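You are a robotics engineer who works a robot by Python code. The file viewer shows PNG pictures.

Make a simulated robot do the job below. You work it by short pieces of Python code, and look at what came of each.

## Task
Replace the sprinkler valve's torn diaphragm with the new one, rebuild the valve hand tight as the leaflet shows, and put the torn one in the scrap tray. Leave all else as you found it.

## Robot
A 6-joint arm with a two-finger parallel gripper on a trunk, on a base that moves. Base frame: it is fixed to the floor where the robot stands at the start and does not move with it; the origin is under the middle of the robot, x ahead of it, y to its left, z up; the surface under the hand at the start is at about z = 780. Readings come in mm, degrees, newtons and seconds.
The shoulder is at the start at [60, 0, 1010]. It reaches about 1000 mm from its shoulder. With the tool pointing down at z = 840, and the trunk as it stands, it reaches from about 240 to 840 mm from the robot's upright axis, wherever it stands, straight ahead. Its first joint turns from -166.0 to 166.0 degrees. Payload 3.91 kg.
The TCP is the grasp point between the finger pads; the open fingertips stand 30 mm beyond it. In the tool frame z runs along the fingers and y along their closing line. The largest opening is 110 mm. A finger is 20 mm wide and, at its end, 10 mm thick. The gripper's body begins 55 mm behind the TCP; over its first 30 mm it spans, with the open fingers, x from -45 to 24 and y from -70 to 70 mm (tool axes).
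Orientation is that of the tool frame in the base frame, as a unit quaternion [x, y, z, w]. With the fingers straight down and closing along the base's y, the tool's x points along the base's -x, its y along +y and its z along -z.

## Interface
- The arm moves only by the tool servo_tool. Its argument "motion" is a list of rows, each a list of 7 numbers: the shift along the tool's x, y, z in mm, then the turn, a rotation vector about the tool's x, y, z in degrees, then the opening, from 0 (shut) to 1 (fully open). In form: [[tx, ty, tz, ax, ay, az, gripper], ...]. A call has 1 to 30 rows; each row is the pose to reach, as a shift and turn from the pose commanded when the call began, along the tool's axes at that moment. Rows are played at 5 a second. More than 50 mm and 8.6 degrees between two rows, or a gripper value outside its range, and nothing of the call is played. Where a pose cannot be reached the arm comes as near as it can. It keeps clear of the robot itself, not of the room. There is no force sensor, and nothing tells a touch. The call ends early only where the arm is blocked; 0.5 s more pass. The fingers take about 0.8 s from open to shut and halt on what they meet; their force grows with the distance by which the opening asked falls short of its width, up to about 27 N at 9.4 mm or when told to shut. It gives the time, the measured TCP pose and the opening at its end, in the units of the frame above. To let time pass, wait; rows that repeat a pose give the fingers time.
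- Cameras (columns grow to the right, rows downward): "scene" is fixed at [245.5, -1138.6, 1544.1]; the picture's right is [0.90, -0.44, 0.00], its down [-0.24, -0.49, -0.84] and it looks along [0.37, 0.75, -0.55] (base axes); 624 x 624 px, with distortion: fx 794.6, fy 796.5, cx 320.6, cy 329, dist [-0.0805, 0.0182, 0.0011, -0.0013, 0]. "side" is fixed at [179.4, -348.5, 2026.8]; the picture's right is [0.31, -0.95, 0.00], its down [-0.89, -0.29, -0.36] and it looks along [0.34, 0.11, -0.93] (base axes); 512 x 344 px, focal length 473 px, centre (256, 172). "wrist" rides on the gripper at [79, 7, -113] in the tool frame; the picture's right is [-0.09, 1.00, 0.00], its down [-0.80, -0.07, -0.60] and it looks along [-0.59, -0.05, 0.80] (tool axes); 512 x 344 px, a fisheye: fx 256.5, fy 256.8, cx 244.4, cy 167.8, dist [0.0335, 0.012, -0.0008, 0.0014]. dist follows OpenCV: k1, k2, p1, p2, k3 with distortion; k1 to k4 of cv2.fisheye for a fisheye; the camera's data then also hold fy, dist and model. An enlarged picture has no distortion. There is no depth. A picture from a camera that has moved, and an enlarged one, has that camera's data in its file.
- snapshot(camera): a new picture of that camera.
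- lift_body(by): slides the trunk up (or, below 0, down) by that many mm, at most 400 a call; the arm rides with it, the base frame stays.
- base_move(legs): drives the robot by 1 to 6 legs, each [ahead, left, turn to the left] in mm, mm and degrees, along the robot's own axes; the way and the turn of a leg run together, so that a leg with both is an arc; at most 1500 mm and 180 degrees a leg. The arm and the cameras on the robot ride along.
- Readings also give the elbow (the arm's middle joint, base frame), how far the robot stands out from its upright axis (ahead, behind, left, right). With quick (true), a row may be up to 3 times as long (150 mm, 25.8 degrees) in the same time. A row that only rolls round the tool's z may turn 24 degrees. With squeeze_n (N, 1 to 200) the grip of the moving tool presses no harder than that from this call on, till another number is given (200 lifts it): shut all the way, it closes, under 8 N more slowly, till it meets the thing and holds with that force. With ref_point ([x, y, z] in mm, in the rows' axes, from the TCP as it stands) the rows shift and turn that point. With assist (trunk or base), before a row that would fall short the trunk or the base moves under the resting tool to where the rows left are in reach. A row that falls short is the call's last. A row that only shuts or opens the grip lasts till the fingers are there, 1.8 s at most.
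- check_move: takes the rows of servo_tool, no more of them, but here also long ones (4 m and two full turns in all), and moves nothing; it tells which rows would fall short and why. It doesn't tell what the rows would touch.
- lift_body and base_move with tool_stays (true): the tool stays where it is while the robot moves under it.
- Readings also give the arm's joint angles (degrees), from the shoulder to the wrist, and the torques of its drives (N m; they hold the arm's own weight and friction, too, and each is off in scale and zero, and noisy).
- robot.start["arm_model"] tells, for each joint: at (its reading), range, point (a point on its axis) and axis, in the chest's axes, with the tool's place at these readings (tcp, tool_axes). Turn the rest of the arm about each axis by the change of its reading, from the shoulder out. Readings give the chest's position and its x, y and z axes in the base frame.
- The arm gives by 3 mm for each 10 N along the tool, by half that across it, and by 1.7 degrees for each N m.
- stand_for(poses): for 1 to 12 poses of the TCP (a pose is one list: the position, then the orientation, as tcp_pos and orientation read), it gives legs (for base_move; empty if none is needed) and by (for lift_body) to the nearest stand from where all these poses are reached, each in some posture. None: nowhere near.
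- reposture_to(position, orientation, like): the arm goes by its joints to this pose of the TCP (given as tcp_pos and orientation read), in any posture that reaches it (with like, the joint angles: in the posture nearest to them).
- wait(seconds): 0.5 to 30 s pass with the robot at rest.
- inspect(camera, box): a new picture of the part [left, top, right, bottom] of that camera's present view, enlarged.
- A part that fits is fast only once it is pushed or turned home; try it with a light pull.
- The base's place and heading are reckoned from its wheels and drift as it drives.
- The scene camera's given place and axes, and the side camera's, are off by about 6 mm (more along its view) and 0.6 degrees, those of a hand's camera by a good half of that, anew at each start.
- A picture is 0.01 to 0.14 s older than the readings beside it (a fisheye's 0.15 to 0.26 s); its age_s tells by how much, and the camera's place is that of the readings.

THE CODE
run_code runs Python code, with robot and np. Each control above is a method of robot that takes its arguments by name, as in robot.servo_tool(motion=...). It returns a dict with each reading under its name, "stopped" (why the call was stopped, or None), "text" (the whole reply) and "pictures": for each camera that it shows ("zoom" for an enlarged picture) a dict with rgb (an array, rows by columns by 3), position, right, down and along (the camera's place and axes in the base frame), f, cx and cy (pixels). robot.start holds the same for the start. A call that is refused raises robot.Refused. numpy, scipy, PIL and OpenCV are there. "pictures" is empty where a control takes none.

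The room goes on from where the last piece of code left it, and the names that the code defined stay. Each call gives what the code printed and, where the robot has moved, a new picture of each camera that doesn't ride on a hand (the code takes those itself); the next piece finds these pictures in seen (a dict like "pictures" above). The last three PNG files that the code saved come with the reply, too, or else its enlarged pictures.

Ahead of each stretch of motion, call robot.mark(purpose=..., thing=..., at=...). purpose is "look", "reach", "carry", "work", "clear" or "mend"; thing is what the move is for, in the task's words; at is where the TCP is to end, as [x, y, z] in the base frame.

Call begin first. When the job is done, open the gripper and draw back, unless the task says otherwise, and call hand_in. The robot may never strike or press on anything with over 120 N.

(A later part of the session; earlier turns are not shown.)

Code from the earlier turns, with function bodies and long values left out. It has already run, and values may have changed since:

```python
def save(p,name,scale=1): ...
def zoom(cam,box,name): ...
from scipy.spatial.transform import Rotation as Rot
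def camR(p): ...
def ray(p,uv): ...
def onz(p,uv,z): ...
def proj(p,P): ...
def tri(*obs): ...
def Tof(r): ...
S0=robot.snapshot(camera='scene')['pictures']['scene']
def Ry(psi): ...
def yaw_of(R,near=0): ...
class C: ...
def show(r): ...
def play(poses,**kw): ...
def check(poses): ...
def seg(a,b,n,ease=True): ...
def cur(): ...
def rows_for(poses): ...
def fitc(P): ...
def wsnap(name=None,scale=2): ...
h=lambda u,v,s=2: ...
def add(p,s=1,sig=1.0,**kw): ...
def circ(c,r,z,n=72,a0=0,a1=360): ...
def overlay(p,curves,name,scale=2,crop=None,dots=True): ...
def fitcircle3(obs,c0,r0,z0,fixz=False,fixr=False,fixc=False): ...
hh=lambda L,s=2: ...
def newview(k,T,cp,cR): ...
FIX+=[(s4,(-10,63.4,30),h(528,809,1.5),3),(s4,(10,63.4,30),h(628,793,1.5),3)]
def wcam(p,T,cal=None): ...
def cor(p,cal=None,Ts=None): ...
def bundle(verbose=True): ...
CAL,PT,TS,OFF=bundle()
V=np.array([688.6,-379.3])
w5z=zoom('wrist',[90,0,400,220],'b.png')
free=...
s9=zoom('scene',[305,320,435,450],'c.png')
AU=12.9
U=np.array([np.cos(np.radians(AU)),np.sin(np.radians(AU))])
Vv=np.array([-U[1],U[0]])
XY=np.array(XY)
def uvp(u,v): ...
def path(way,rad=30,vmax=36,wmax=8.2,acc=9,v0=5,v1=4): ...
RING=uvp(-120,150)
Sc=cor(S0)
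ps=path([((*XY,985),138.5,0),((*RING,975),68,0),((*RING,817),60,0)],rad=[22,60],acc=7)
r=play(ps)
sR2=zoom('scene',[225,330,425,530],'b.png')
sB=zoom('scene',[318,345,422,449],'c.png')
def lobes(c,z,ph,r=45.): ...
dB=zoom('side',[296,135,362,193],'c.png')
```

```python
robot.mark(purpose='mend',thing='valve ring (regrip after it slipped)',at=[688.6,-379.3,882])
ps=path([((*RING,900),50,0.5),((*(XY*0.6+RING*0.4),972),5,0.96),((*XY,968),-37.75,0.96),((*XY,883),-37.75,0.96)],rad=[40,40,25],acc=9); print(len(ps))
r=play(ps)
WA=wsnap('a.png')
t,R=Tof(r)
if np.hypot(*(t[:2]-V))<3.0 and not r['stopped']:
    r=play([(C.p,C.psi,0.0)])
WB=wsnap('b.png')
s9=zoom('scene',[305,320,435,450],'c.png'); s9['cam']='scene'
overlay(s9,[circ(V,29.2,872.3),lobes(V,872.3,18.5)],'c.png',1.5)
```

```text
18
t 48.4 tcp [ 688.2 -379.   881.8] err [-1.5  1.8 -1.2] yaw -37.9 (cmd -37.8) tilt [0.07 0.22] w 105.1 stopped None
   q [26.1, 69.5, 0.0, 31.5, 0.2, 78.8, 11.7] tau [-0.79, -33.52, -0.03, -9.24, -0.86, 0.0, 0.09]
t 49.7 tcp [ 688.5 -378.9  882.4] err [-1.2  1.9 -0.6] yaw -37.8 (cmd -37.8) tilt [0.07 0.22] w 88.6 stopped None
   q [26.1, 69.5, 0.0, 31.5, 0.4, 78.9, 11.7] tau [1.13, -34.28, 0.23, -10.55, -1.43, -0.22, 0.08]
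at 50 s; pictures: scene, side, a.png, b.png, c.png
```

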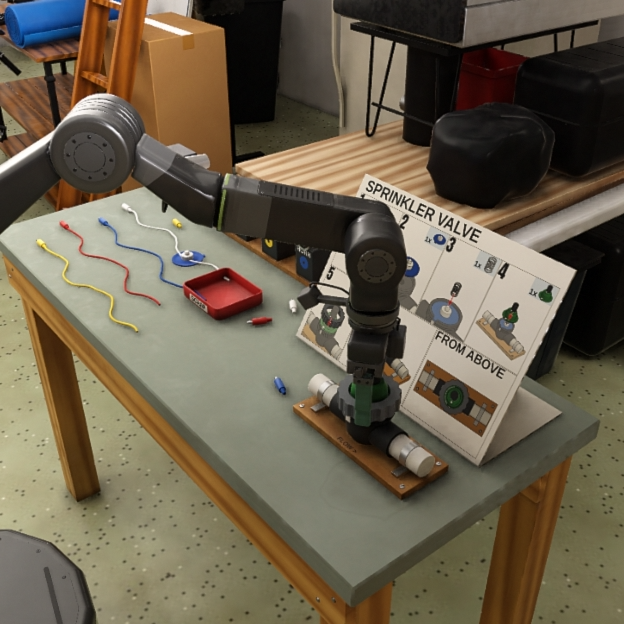

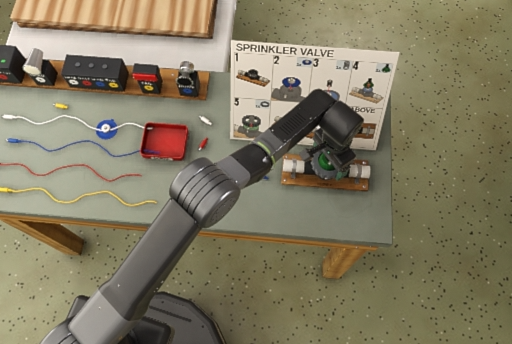

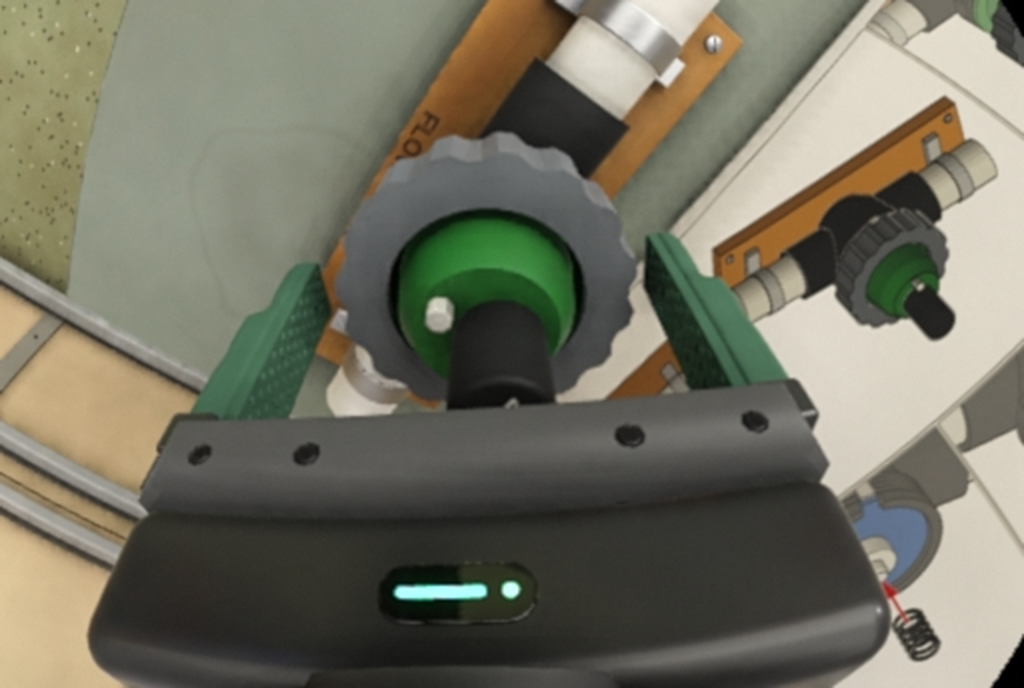

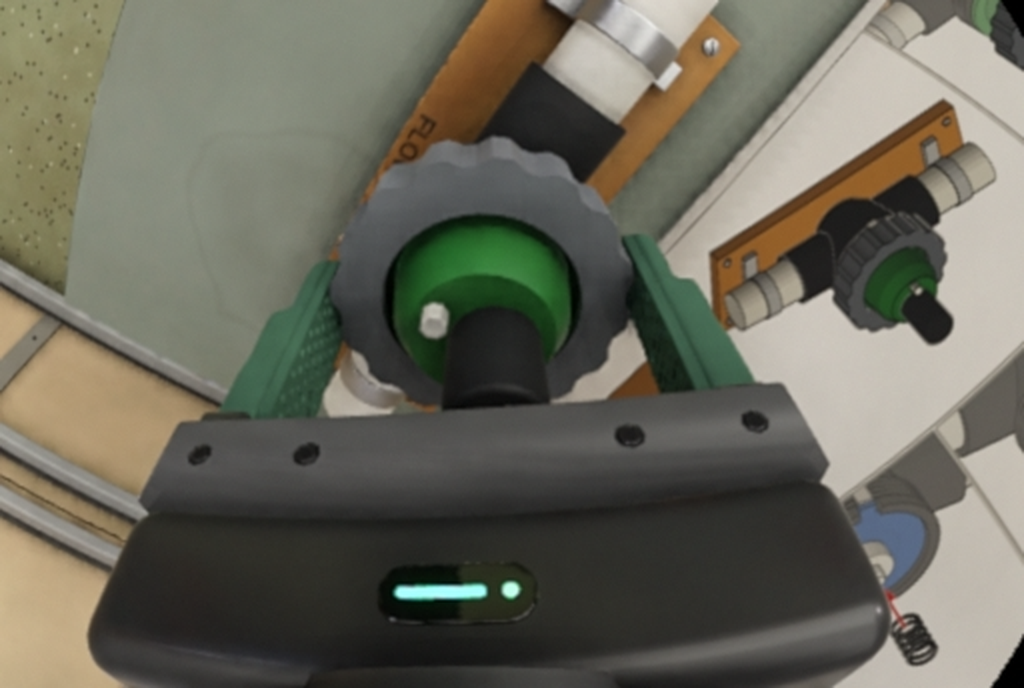

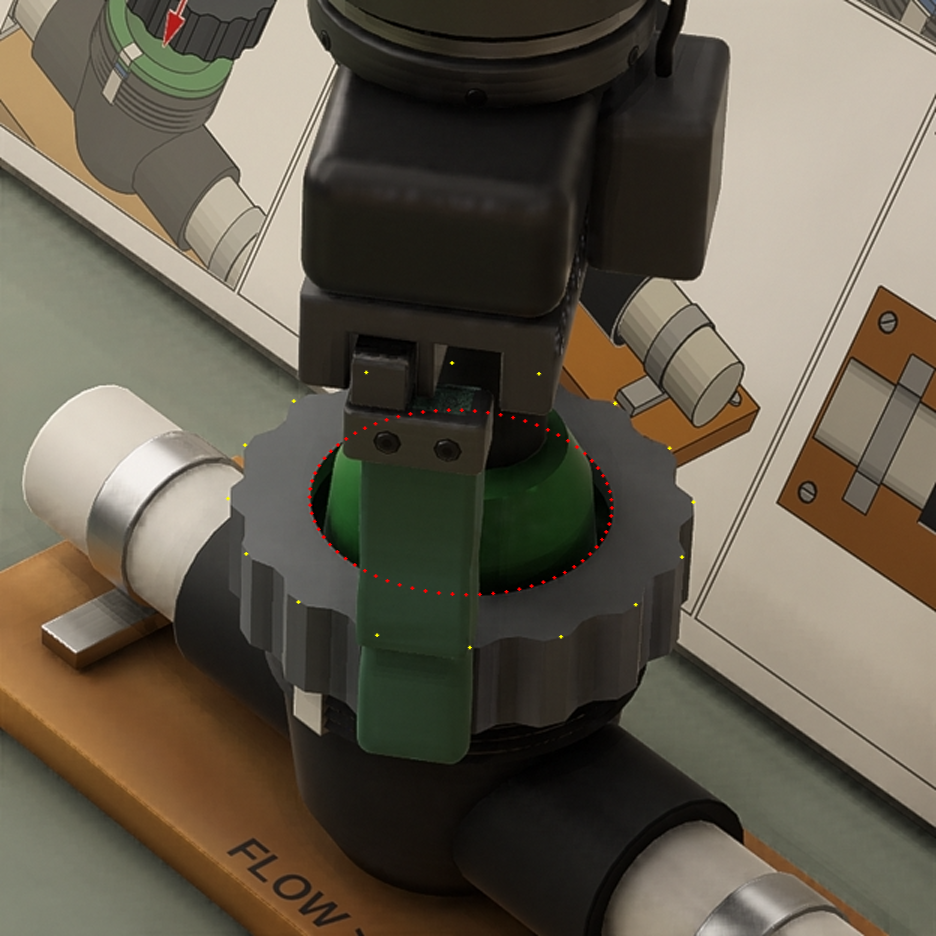

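```python
robot.mark(purpose='work',thing='valve ring (unscrew)',at=[688.6,-379.3,888])
XY=np.array([690.0,-380.1])
r=play(seg(cur(),((*XY,884.3),125,0.0),12))
WC=wsnap()
r=play(seg(cur(),((*XY,888.3),135,0.0),3))
WD=wsnap('b.png')
s9=zoom('scene',[305,320,435,450],'c.png'); s9['cam']='scene'
overlay(s9,[circ(V,29.2,877.6),lobes(V,877.6,18.5+172.75)],'c.png',2.4,(300,450,1200,1300))
```

```text
t 53.1 tcp [ 689.4 -379.3  883.6] err [-0.6  0.8 -0.7] yaw 123.0 (cmd 125.0) tilt [0.11 0.2 ] w 89.0 stopped None
   q [26.0, 69.4, 0.0, 31.5, 0.1, 79.0, -148.9] tau [-3.19, -34.49, 0.03, -11.14, -0.96, -0.24, -1.23]
t 54.1 tcp [ 688.9 -377.8  887.7] err [-1.1  2.3 -0.6] yaw 135.1 (cmd 135.0) tilt [-0.02  0.26] w 89.0 stopped None
   q [26.0, 69.3, 0.0, 31.0, 0.1, 79.7, -161.1] tau [0.04, -33.56, 0.27, -9.65, -0.83, -0.02, 0.11]
at 54 s; pictures: scene, side, b.png, c.png
```

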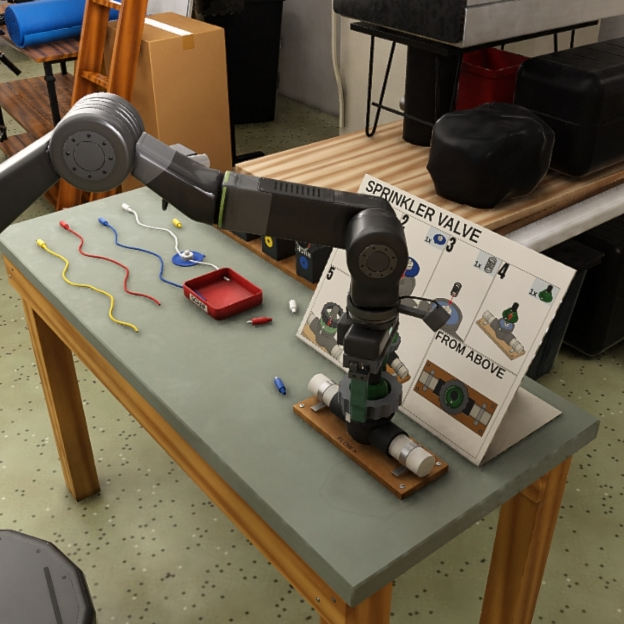

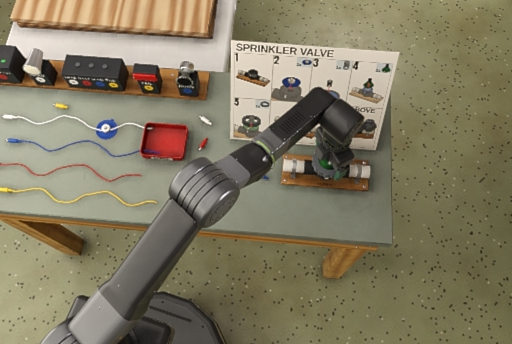

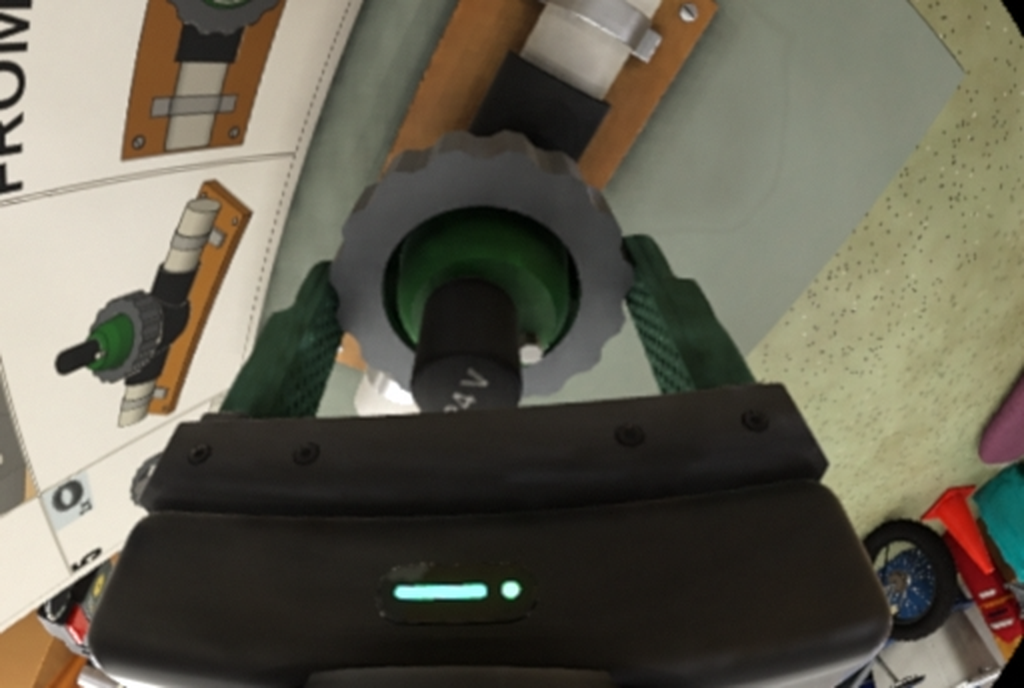

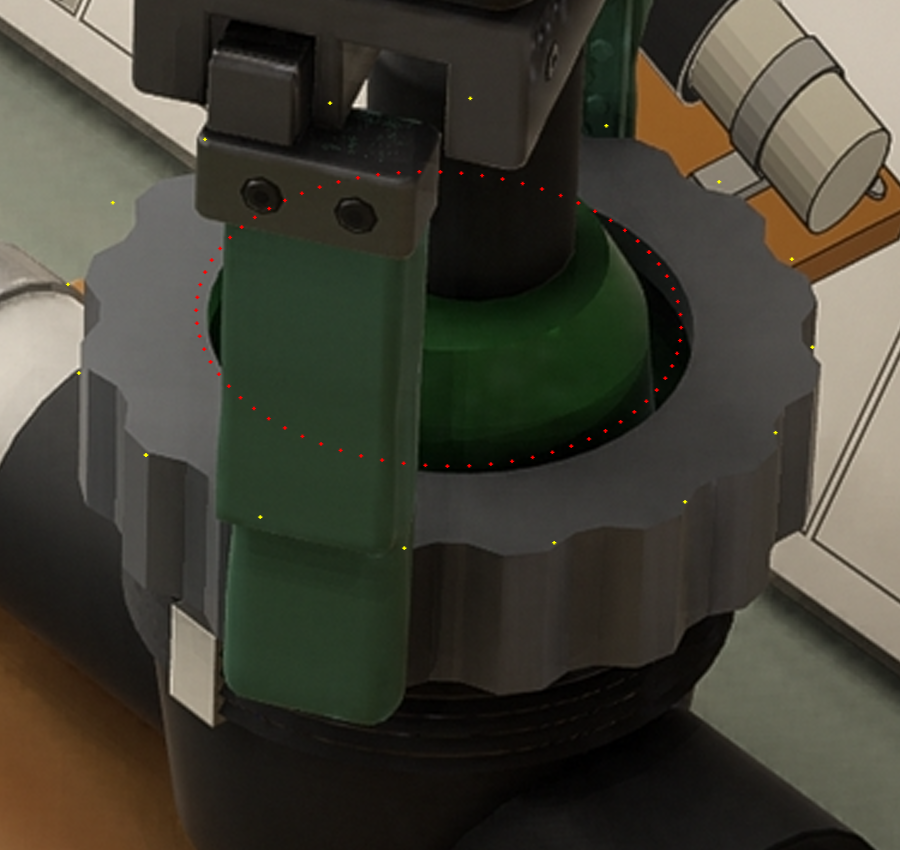

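```python
robot.mark(purpose='carry',thing='valve ring',at=[*RING,813])
XR=XY+[-0.9,0.8]
r=play(seg(cur(),((*XR,893.3),136.5,0.0),3,ease=False))
if r['joint torques'][1]>-36.5:
    r=play(seg(cur(),((*XR,903),138,0.0),3,ease=False))
WD=wsnap('b.png')
s9=zoom('scene',[305,310,435,440],'c.png'); s9['cam']='scene'
overlay(s9,[circ(V,29.2,C.p[2]-11.8)],'c.png',2.4,(300,400,1200,1400))
```

```text
t 55.1 tcp [ 688.3 -377.6  892.8] err [-0.8  1.7 -0.5] yaw 136.6 (cmd 136.5) tilt [-0.19  0.45] w 89.0 stopped None
   q [26.0, 68.9, 0.0, 31.1, 0.2, 80.2, -162.7] tau [-0.59, -32.83, 0.05, -10.31, -0.86, 0.07, 0.09]
t 56.2 tcp [ 688.5 -379.4  904. ] err [-0.6 -0.1  1. ] yaw 137.9 (cmd 138.0) tilt [-0.02  0.26] w 89.0 stopped None
   q [26.0, 68.2, 0.0, 30.8, 0.3, 81.0, -164.1] tau [-0.72, -33.74, 0.03, -9.72, -0.82, -0.08, 0.12]
at 56 s; pictures: scene, side, b.png, c.png
```

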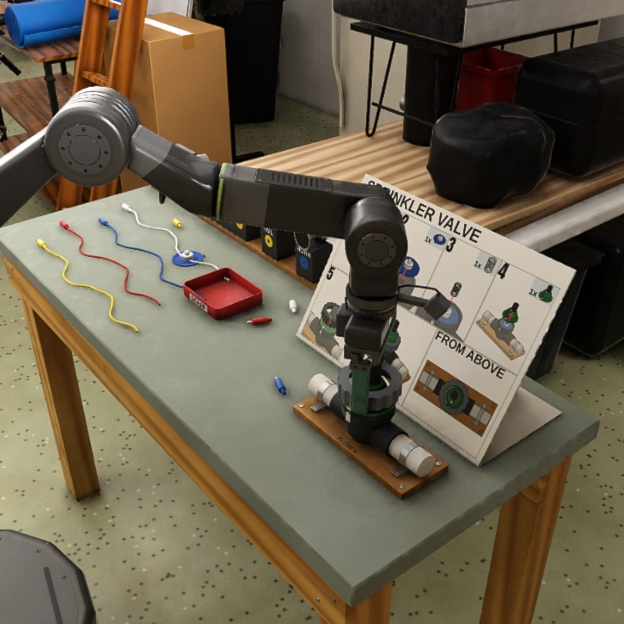

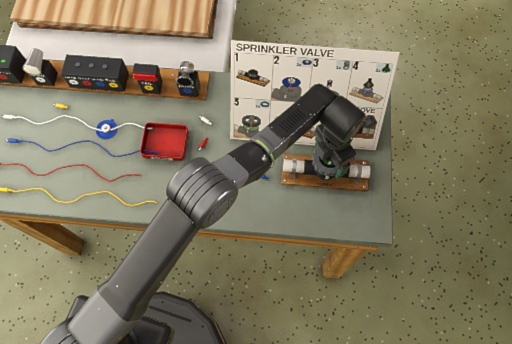

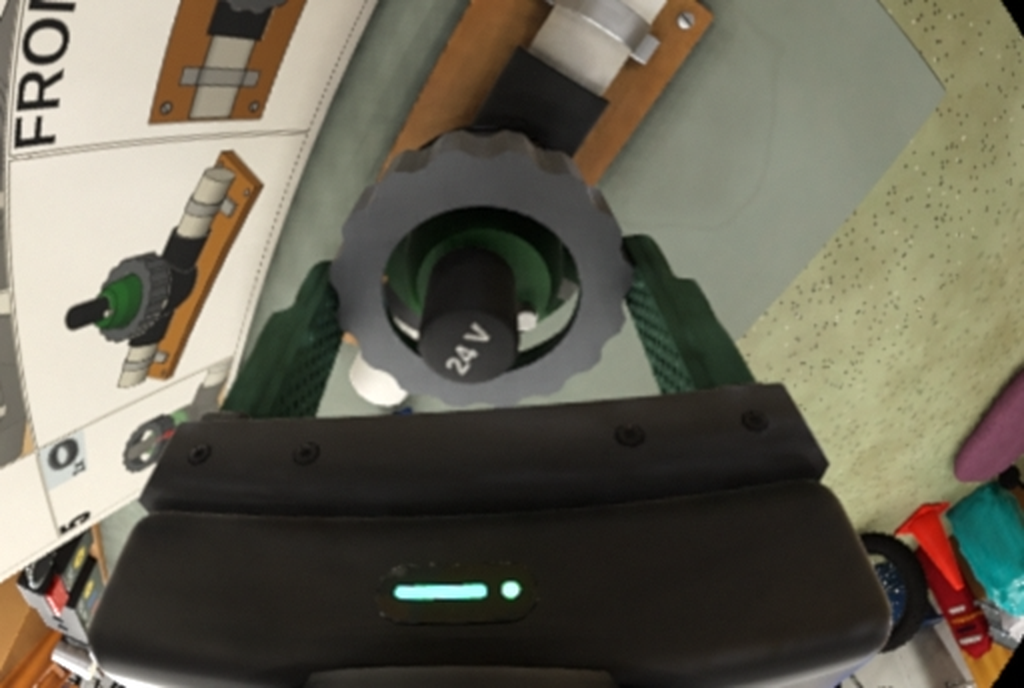

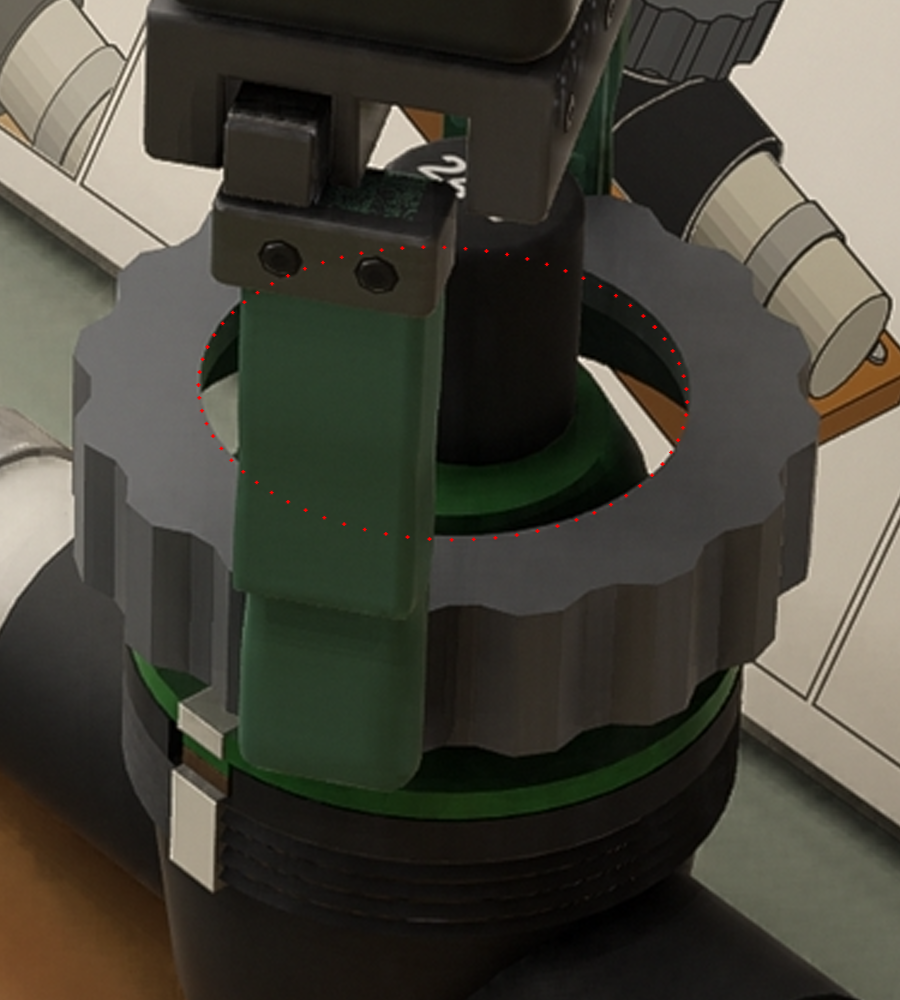

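```python
ps=path([((*XR,985),138,0),((*RING,975),68,0),((*RING,817),60,0)],rad=[22,60],acc=7); print(len(ps))
r=play(ps)
if r['gripper_width']>85:
    r=play(seg(cur(),((*RING,812.8),60,0),2))
WR=wsnap('a.png')
sR2=zoom('scene',[190,340,300,450],'b.png'); sR2['cam']='scene'
sB=zoom('scene',[318,345,422,449],'c.png'); sB['cam']='scene'
```

```text
18
t 60.2 tcp [ 537.6 -259.3  816.5] err [-1.6  2.1 -0.5] yaw 60.4 (cmd 60.0) tilt [0.08 0.31] w 89.0 stopped None
   q [21.7, 53.2, 0.0, 80.7, 0.4, 46.0, -82.3] tau [-0.75, -25.45, 0.06, -6.12, -0.65, -0.03, 0.06]
t 61.1 tcp [ 537.7 -259.   811.5] err [-1.5  2.4 -1.3] yaw 60.4 (cmd 60.0) tilt [0.03 0.41] w 89.0 stopped None
   q [21.7, 53.5, 0.0, 80.7, 0.4, 45.7, -82.3] tau [-0.18, -25.68, 0.11, -6.63, -0.55, -0.09, 0.0]
at 61 s; pictures: scene, side, a.png, b.png, c.png
```

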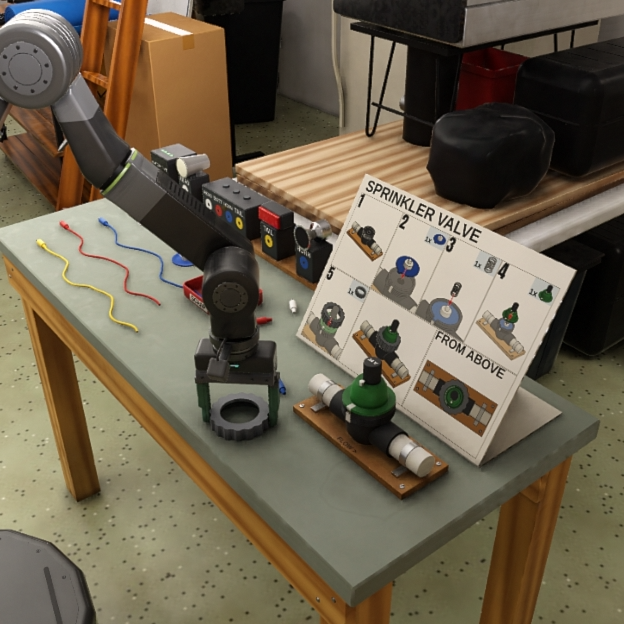

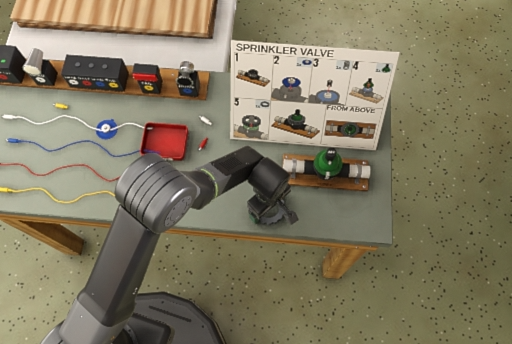

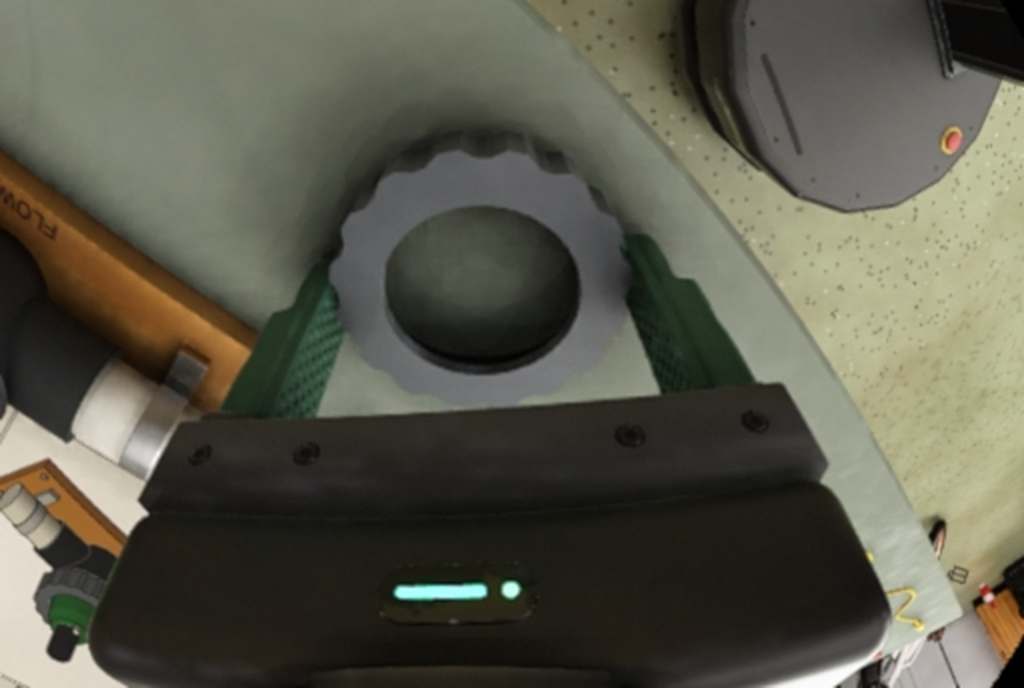

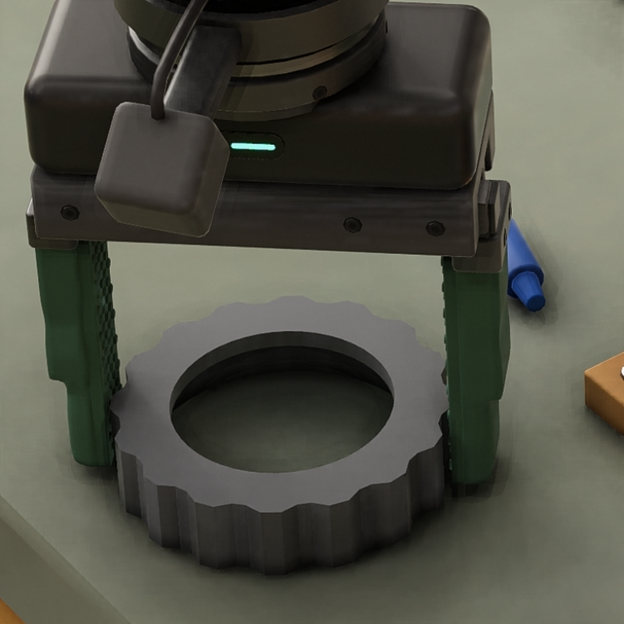

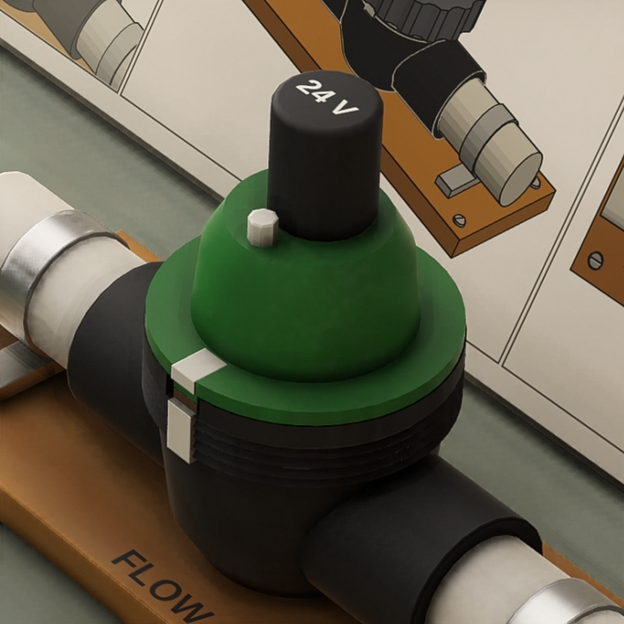

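```python
sBon=sB
r=play([((*RING,811.5),60,0)])
RINGPOSE=(C.p.copy(),C.psi)
robot.mark(purpose='clear',thing='valve ring',at=[*RING,860])
r=play([((*RING,811.5),60,0.96)])
WR2=wsnap('a.png')
SOL=XY+3.9*U
robot.mark(purpose='reach',thing='bonnet',at=[692.4,-378.2,921])
ps=path([((*RING,890),60,0.96),((*(SOL*0.55+RING*0.45),972),35,0.6),((*SOL,975),13,0.45),((*SOL,958),13,0.45)],rad=[40,40,14],acc=9); print(len(ps))
r=play(ps)
WE=wsnap('b.png')
wEz=zoom('wrist',[170,20,320,170],'b.png'); wEz['T']=WE['T']
def Tcmd(): return (C.p+OFF[:3],Rot.from_rotvec(OFF[3:],degrees=True).as_matrix()@C.R)
wEz['Tt']=Tcmd()
overlay(wEz,[circ(PT['sol'],12.5,917),circ(V,37,861),np.array([PT['bleed']])],'b.png',2)
overlay(sBon,[circ(PT['sol'],12.5,917),circ(V,37,861),circ(V,37,857)],'c.png',1.6)
```

```text
t 61.4 tcp [ 537.5 -259.4  811.2] err [-1.7  2.  -0.3] yaw 60.4 (cmd 60.0) tilt [0.08 0.31] w 89.0 stopped None
   q [21.7, 53.5, 0.0, 80.7, 0.4, 45.6, -82.4] tau [-0.13, -24.03, -0.14, -5.8, -0.53, -0.06, 0.16]
t 62.2 tcp [ 538.3 -260.   811.6] err [-0.9  1.4  0.1] yaw 59.7 (cmd 60.0) tilt [0.18 0.37] w 105.3 stopped None
   q [21.8, 53.7, 0.0, 80.7, 0.5, 45.6, -82.0] tau [-0.38, -25.54, 0.05, -6.34, -0.56, 0.07, 0.07]
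12
t 65.1 tcp [ 692.6 -377.6  958.2] err [-1.2  1.6  0.2] yaw 13.1 (cmd 13.0) tilt [-0.14  0.21] w 49.2 stopped None
   q [25.8, 66.4, 0.0, 25.6, 0.1, 88.0, -38.9] tau [-0.91, -32.9, 0.13, -9.87, -0.83, 0.06, 0.14]
at 65 s; pictures: scene, side, a.png, b.png, c.png
```

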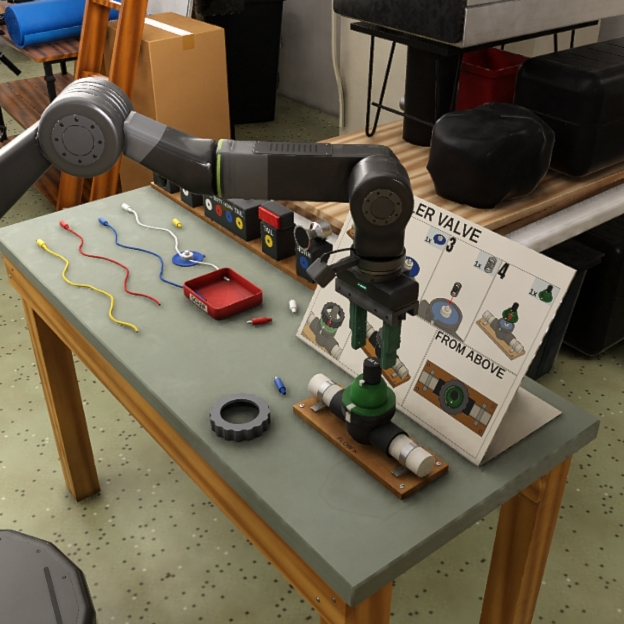

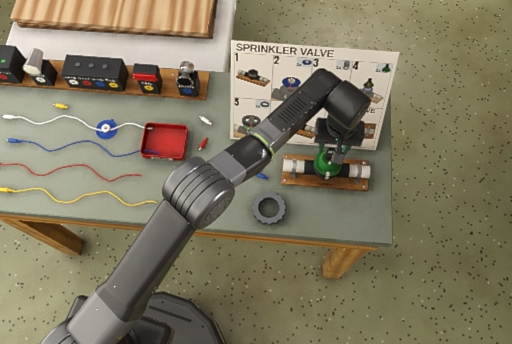

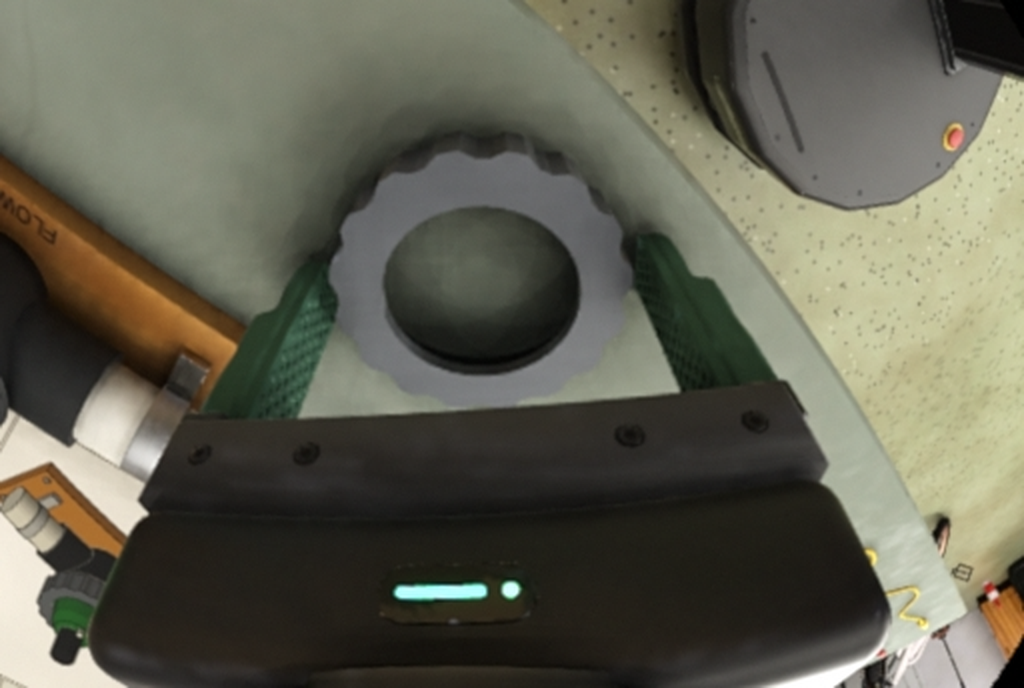

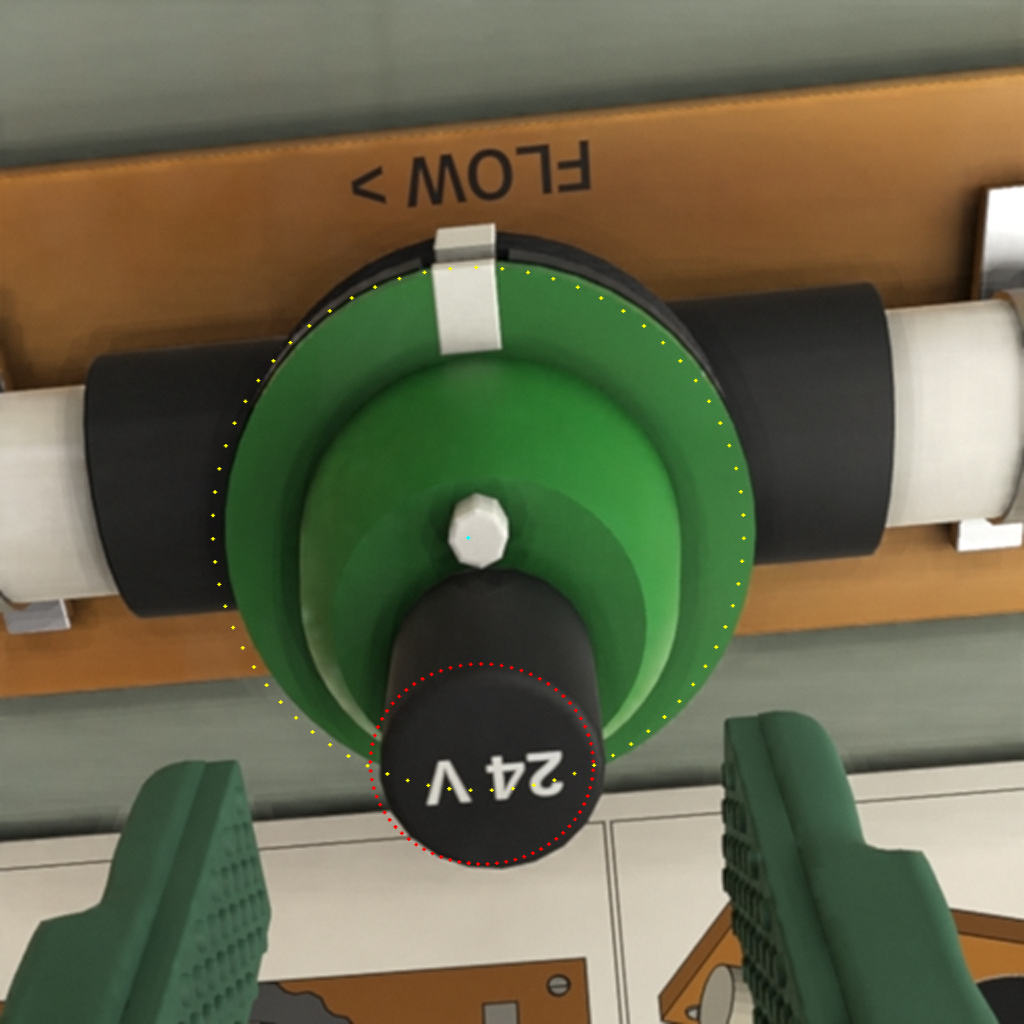

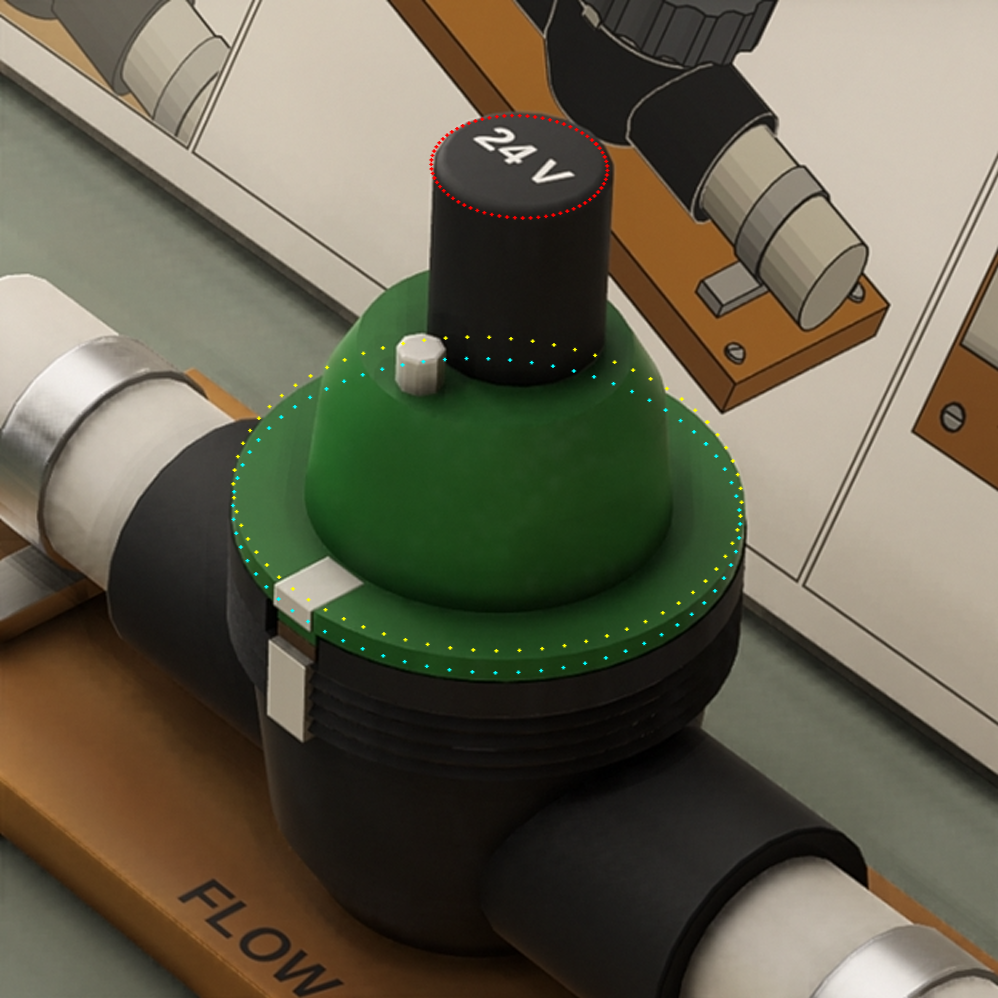

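```python
wE2=zoom('wrist',[170,20,320,170],'a.png'); wE2['T']=WE['T']; wE2['Tt']=Tcmd()
print(wE2['age_s'])
overlay(wE2,[circ(PT['sol'],12.5,917),circ(V,37,859.5),np.array([PT['bleed']])],'a.png',2)
wE3=zoom('wrist',[110,0,380,220],'b.png'); wE3['T']=WE['T']; wE3['Tt']=Tcmd()
overlay(wE3,[np.array([PT[k] for k in('NL','NR','FL','FR','cNL','cNR','cFL','cFR','lBL','lTL','lBR')])],'b.png',2)
print((proj(cor(wE3),[PT[k] for k in('NL','NR','FL','FR','cNL','cNR','cFL','cFR','lBL','lTL','lBR','sol','bleed')])+.5)*2-.5)
```

```text
0.214
[[829.02 301.07]
 [156.09 370.64]
 [799.31 515.87]
 [221.5  568.06]
 [862.88 262.87]
 [119.66 341.43]
 [819.93 536.17]
 [205.88 590.27]
 [531.27 730.99]
 [537.58 827.22]
 [222.69 755.04]
 [496.13 625.96]
 [489.32 507.38]]
at 65 s; pictures: a.png, b.png
```

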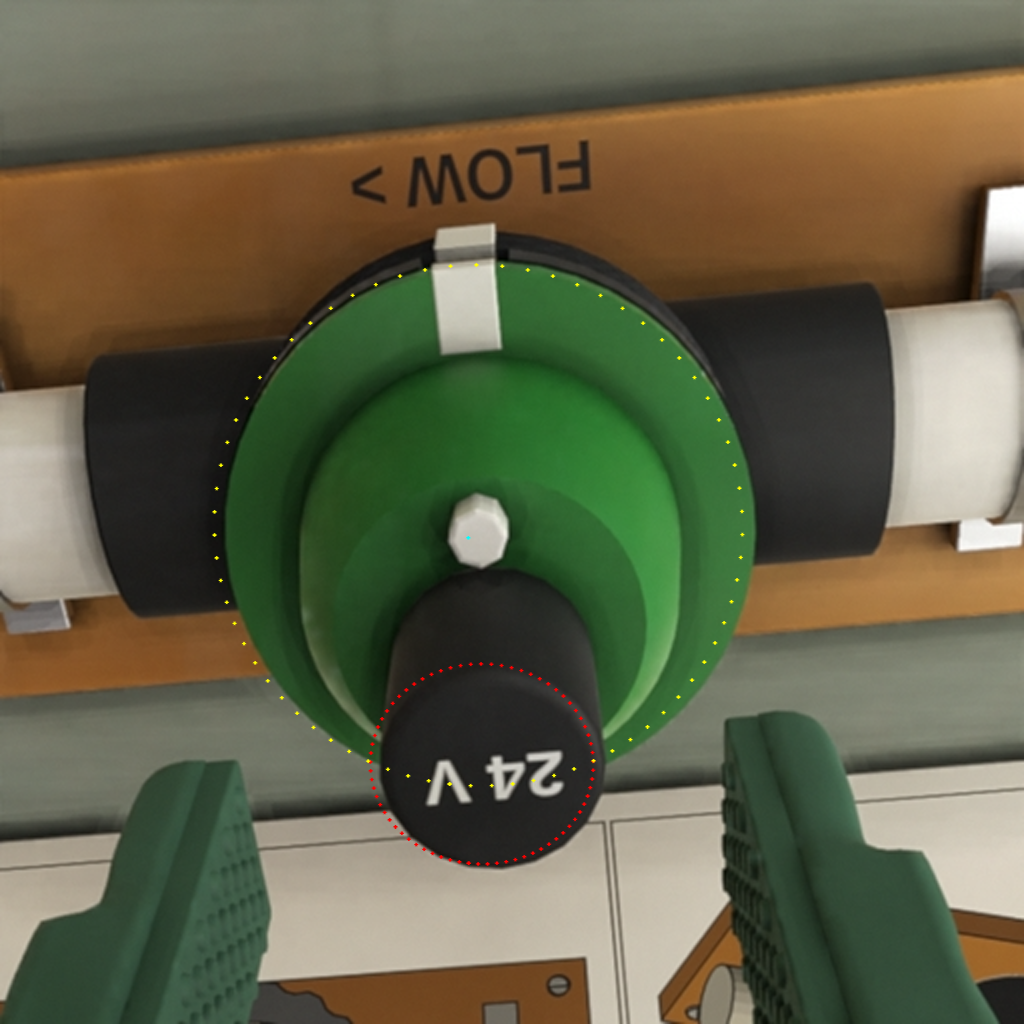

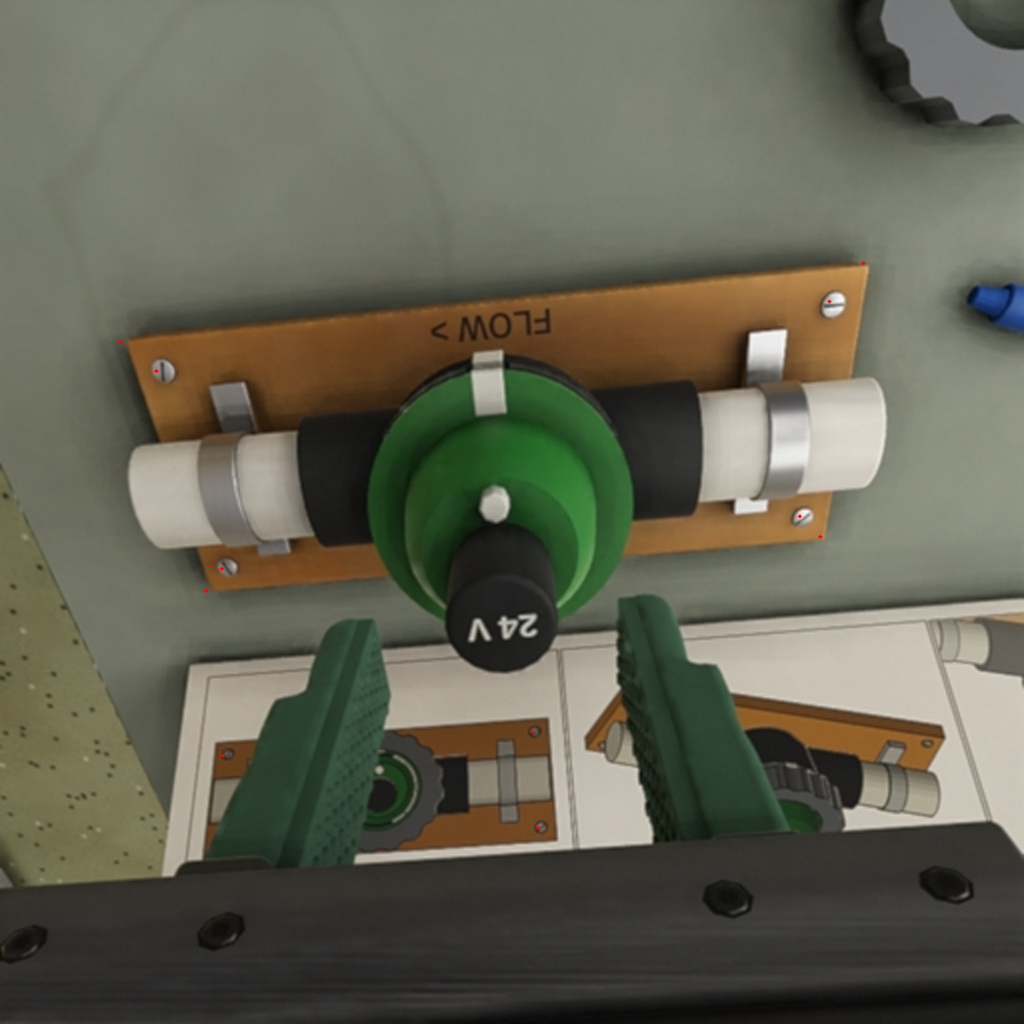

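```python
newview(10,WE['T'],C.p,C.R)
for q in (wE2,wE3): q['v']=10; q.pop('Tt')
add(wE3,2,0.6,NL=(833,304),NR=(163,371),FL=(802,517),FR=(227,568),cNL=(868,264),cNR=(127,340),cFL=(824,537),cFR=(212,590),lBL=(535,731),lTL=(541,827),lBR=(227,754),sol=(502,627),bleed=(495,503))
FIX+=[(wE2,(9.5,-24.6,29.5),h(236,762),4),(wE2,(-9.5,-24.6,29.5),h(270,915),4),(wE2,(9.5,24.6,29.5),h(727,720),4),(wE2,(-9.5,24.6,29.5),h(724,880),4)]
CAL,PT,TS,OFF=bundle()
t,R=TS[10]; print('true tcp',t,'cmd',C.p)
q=cor(wE2)
for pt in [(9.5,-24.6,29.5),(-9.5,-24.6,29.5),(9.5,24.6,29.5),(-9.5,24.6,29.5)]: print((proj(q,t+R@np.array(pt))+.5)*2-.5)
x,e=fitcircle3([(wE2,hh([(381,765),(603,765),(495,868),(410,838),(575,835)]))],PT['sol'][:2],12.5,916.5,fixz=True); print('sol',x,e)
x2,e=fitcircle3([(wE2,hh([(226,525),(755,525),(380,281),(580,275),(280,360),(700,365),(290,700),(690,690)])),(sBon,[(146,305),(466,318),(300,411),(400,392),(230,402),(170,252),(440,262)])],V,37,859.5); print('flange',x2,e)
# ring gripped: y of its centre in the tool frame
w5z['Tt']=(np.zeros(3)+[0,0,876.],Ry(0)); print('ring in hand',fitcircle3([(w5z,hh([(376,660),(502,552),(628,660),(413,587),(593,585),(607,720),(398,722)]))],(0,0),29.2,865,fixr=True))
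```

```text
rms 0.7338447506293194 max 5.441047069408967
{'scene': array([ 2.59, -1.74,  0.59,  0.09,  0.18,  0.07]), 'side': array([ 0.68,  1.58, -0.29,  0.06,  0.23, -0.39]), 'wrist': array([ 1.87, -0.61, -0.59, -0.06, -0.01, -0.08])}
sd wrist [0.42 0.44 0.62 0.1  0.11 0.13]
off [-1.18  1.37 -0.7   0.29 -0.02 -0.03]
[[-0.56 -0.06 -0.14  0.09 -0.02 -0.  ]
 [-0.2   1.33 -0.77  0.32 -0.01 -0.1 ]
 [-1.53  1.28 -0.99  0.25 -0.12  0.24]
 [-1.41  2.06 -0.72  0.39  0.01 -0.19]
 [-1.1   1.16 -0.2   0.23  0.    0.01]]
FL [ 698.01 -264.21  792.93]
FR [ 747.16 -477.43  792.9 ]
NL [ 630.14 -279.79  792.91]
NR [ 679.25 -492.86  792.9 ]
bleed [ 674.24 -381.68  893.04]
cFL [ 705.02 -252.68  791.03]
cFR [ 758.34 -484.86  791.05]
cNL [ 618.69 -272.44  790.88]
cNR [ 672.09 -504.    791.27]
lBL [ 786.82 -351.93  822.74]
lBR [ 814.74 -474.11  822.78]
lTL [ 806.42 -347.62  857.19]
sol [ 692.37 -377.55  918.37]
stud [621.41 256.91 803.44]
tab [658.15 256.88 785.96]
centre [ 688.64 -378.57  792.91] [ 688.53 -378.49  791.06]
board dir 12.980512713774687
true tcp [ 692.7  -378.07  957.8 ] cmd [ 693.8  -379.23  958.  ]
[[243.78 759.18]]
[[276.53 912.81]]
[[719.77 719.88]]
[[721.05 878.47]]
sol [ 693.24 -377.6    12.55  916.5 ] 0.05895363203712464
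flange [ 688.2  -378.84   37.33  859.81] 0.4670343658953825
ring in hand (array([  0.81,   0.25,  29.2 , 863.09]), np.float64(0.1983995962394092))
at 65 s; pictures: none, as the robot has not moved
```

```python
V=np.array([688.5,-378.6]); XY=np.array([689.65,-379.9])
SOL=np.array([694.3,-378.8])
r=play(seg(cur(),((*SOL,921),13,0.36),4)+[((*SOL,921),13,0.0)])
WF=wsnap(); wFz=zoom('wrist',[150,30,340,220],'a.png'); save(wFz,'a.png',2)
sG=zoom('scene',[318,345,422,449],'c.png'); sG['cam']='scene'
BONPICK=(C.p.copy(),C.psi)
if 22<r['gripper_width']<27:
    robot.mark(purpose='carry',thing='bonnet',at=[*uvp(-110,20),848])
    r=play(seg(cur(),((*SOL,931),13,0),3))
    sH=zoom('scene',[318,335,422,439],'c.png'); sH['cam']='scene'
    wHz=zoom('wrist',[150,30,340,220],'b.png'); save(wHz,'b.png',2)
```

```text
t 67.3 tcp [ 692.5 -376.5  920.9] err [-1.8  2.3 -0.1] yaw 13.2 (cmd 13.0) tilt [-0.04  0.34] w 25.3 stopped None
   q [25.7, 68.3, 0.0, 27.8, 0.3, 84.0, -38.8] tau [-0.51, -32.72, 0.15, -10.09, -0.84, 0.09, 0.1]
t 68.3 tcp [ 693.9 -376.2  930.4] err [-0.4  2.6 -0.6] yaw 13.2 (cmd 13.0) tilt [-0.04  0.34] w 25.3 stopped None
   q [25.7, 67.7, 0.0, 27.3, 0.2, 85.1, -38.8] tau [-0.76, -33.86, 0.19, -10.6, -1.0, 0.12, 0.17]
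at 68 s; pictures: scene, side, a.png, c.png, b.png
```

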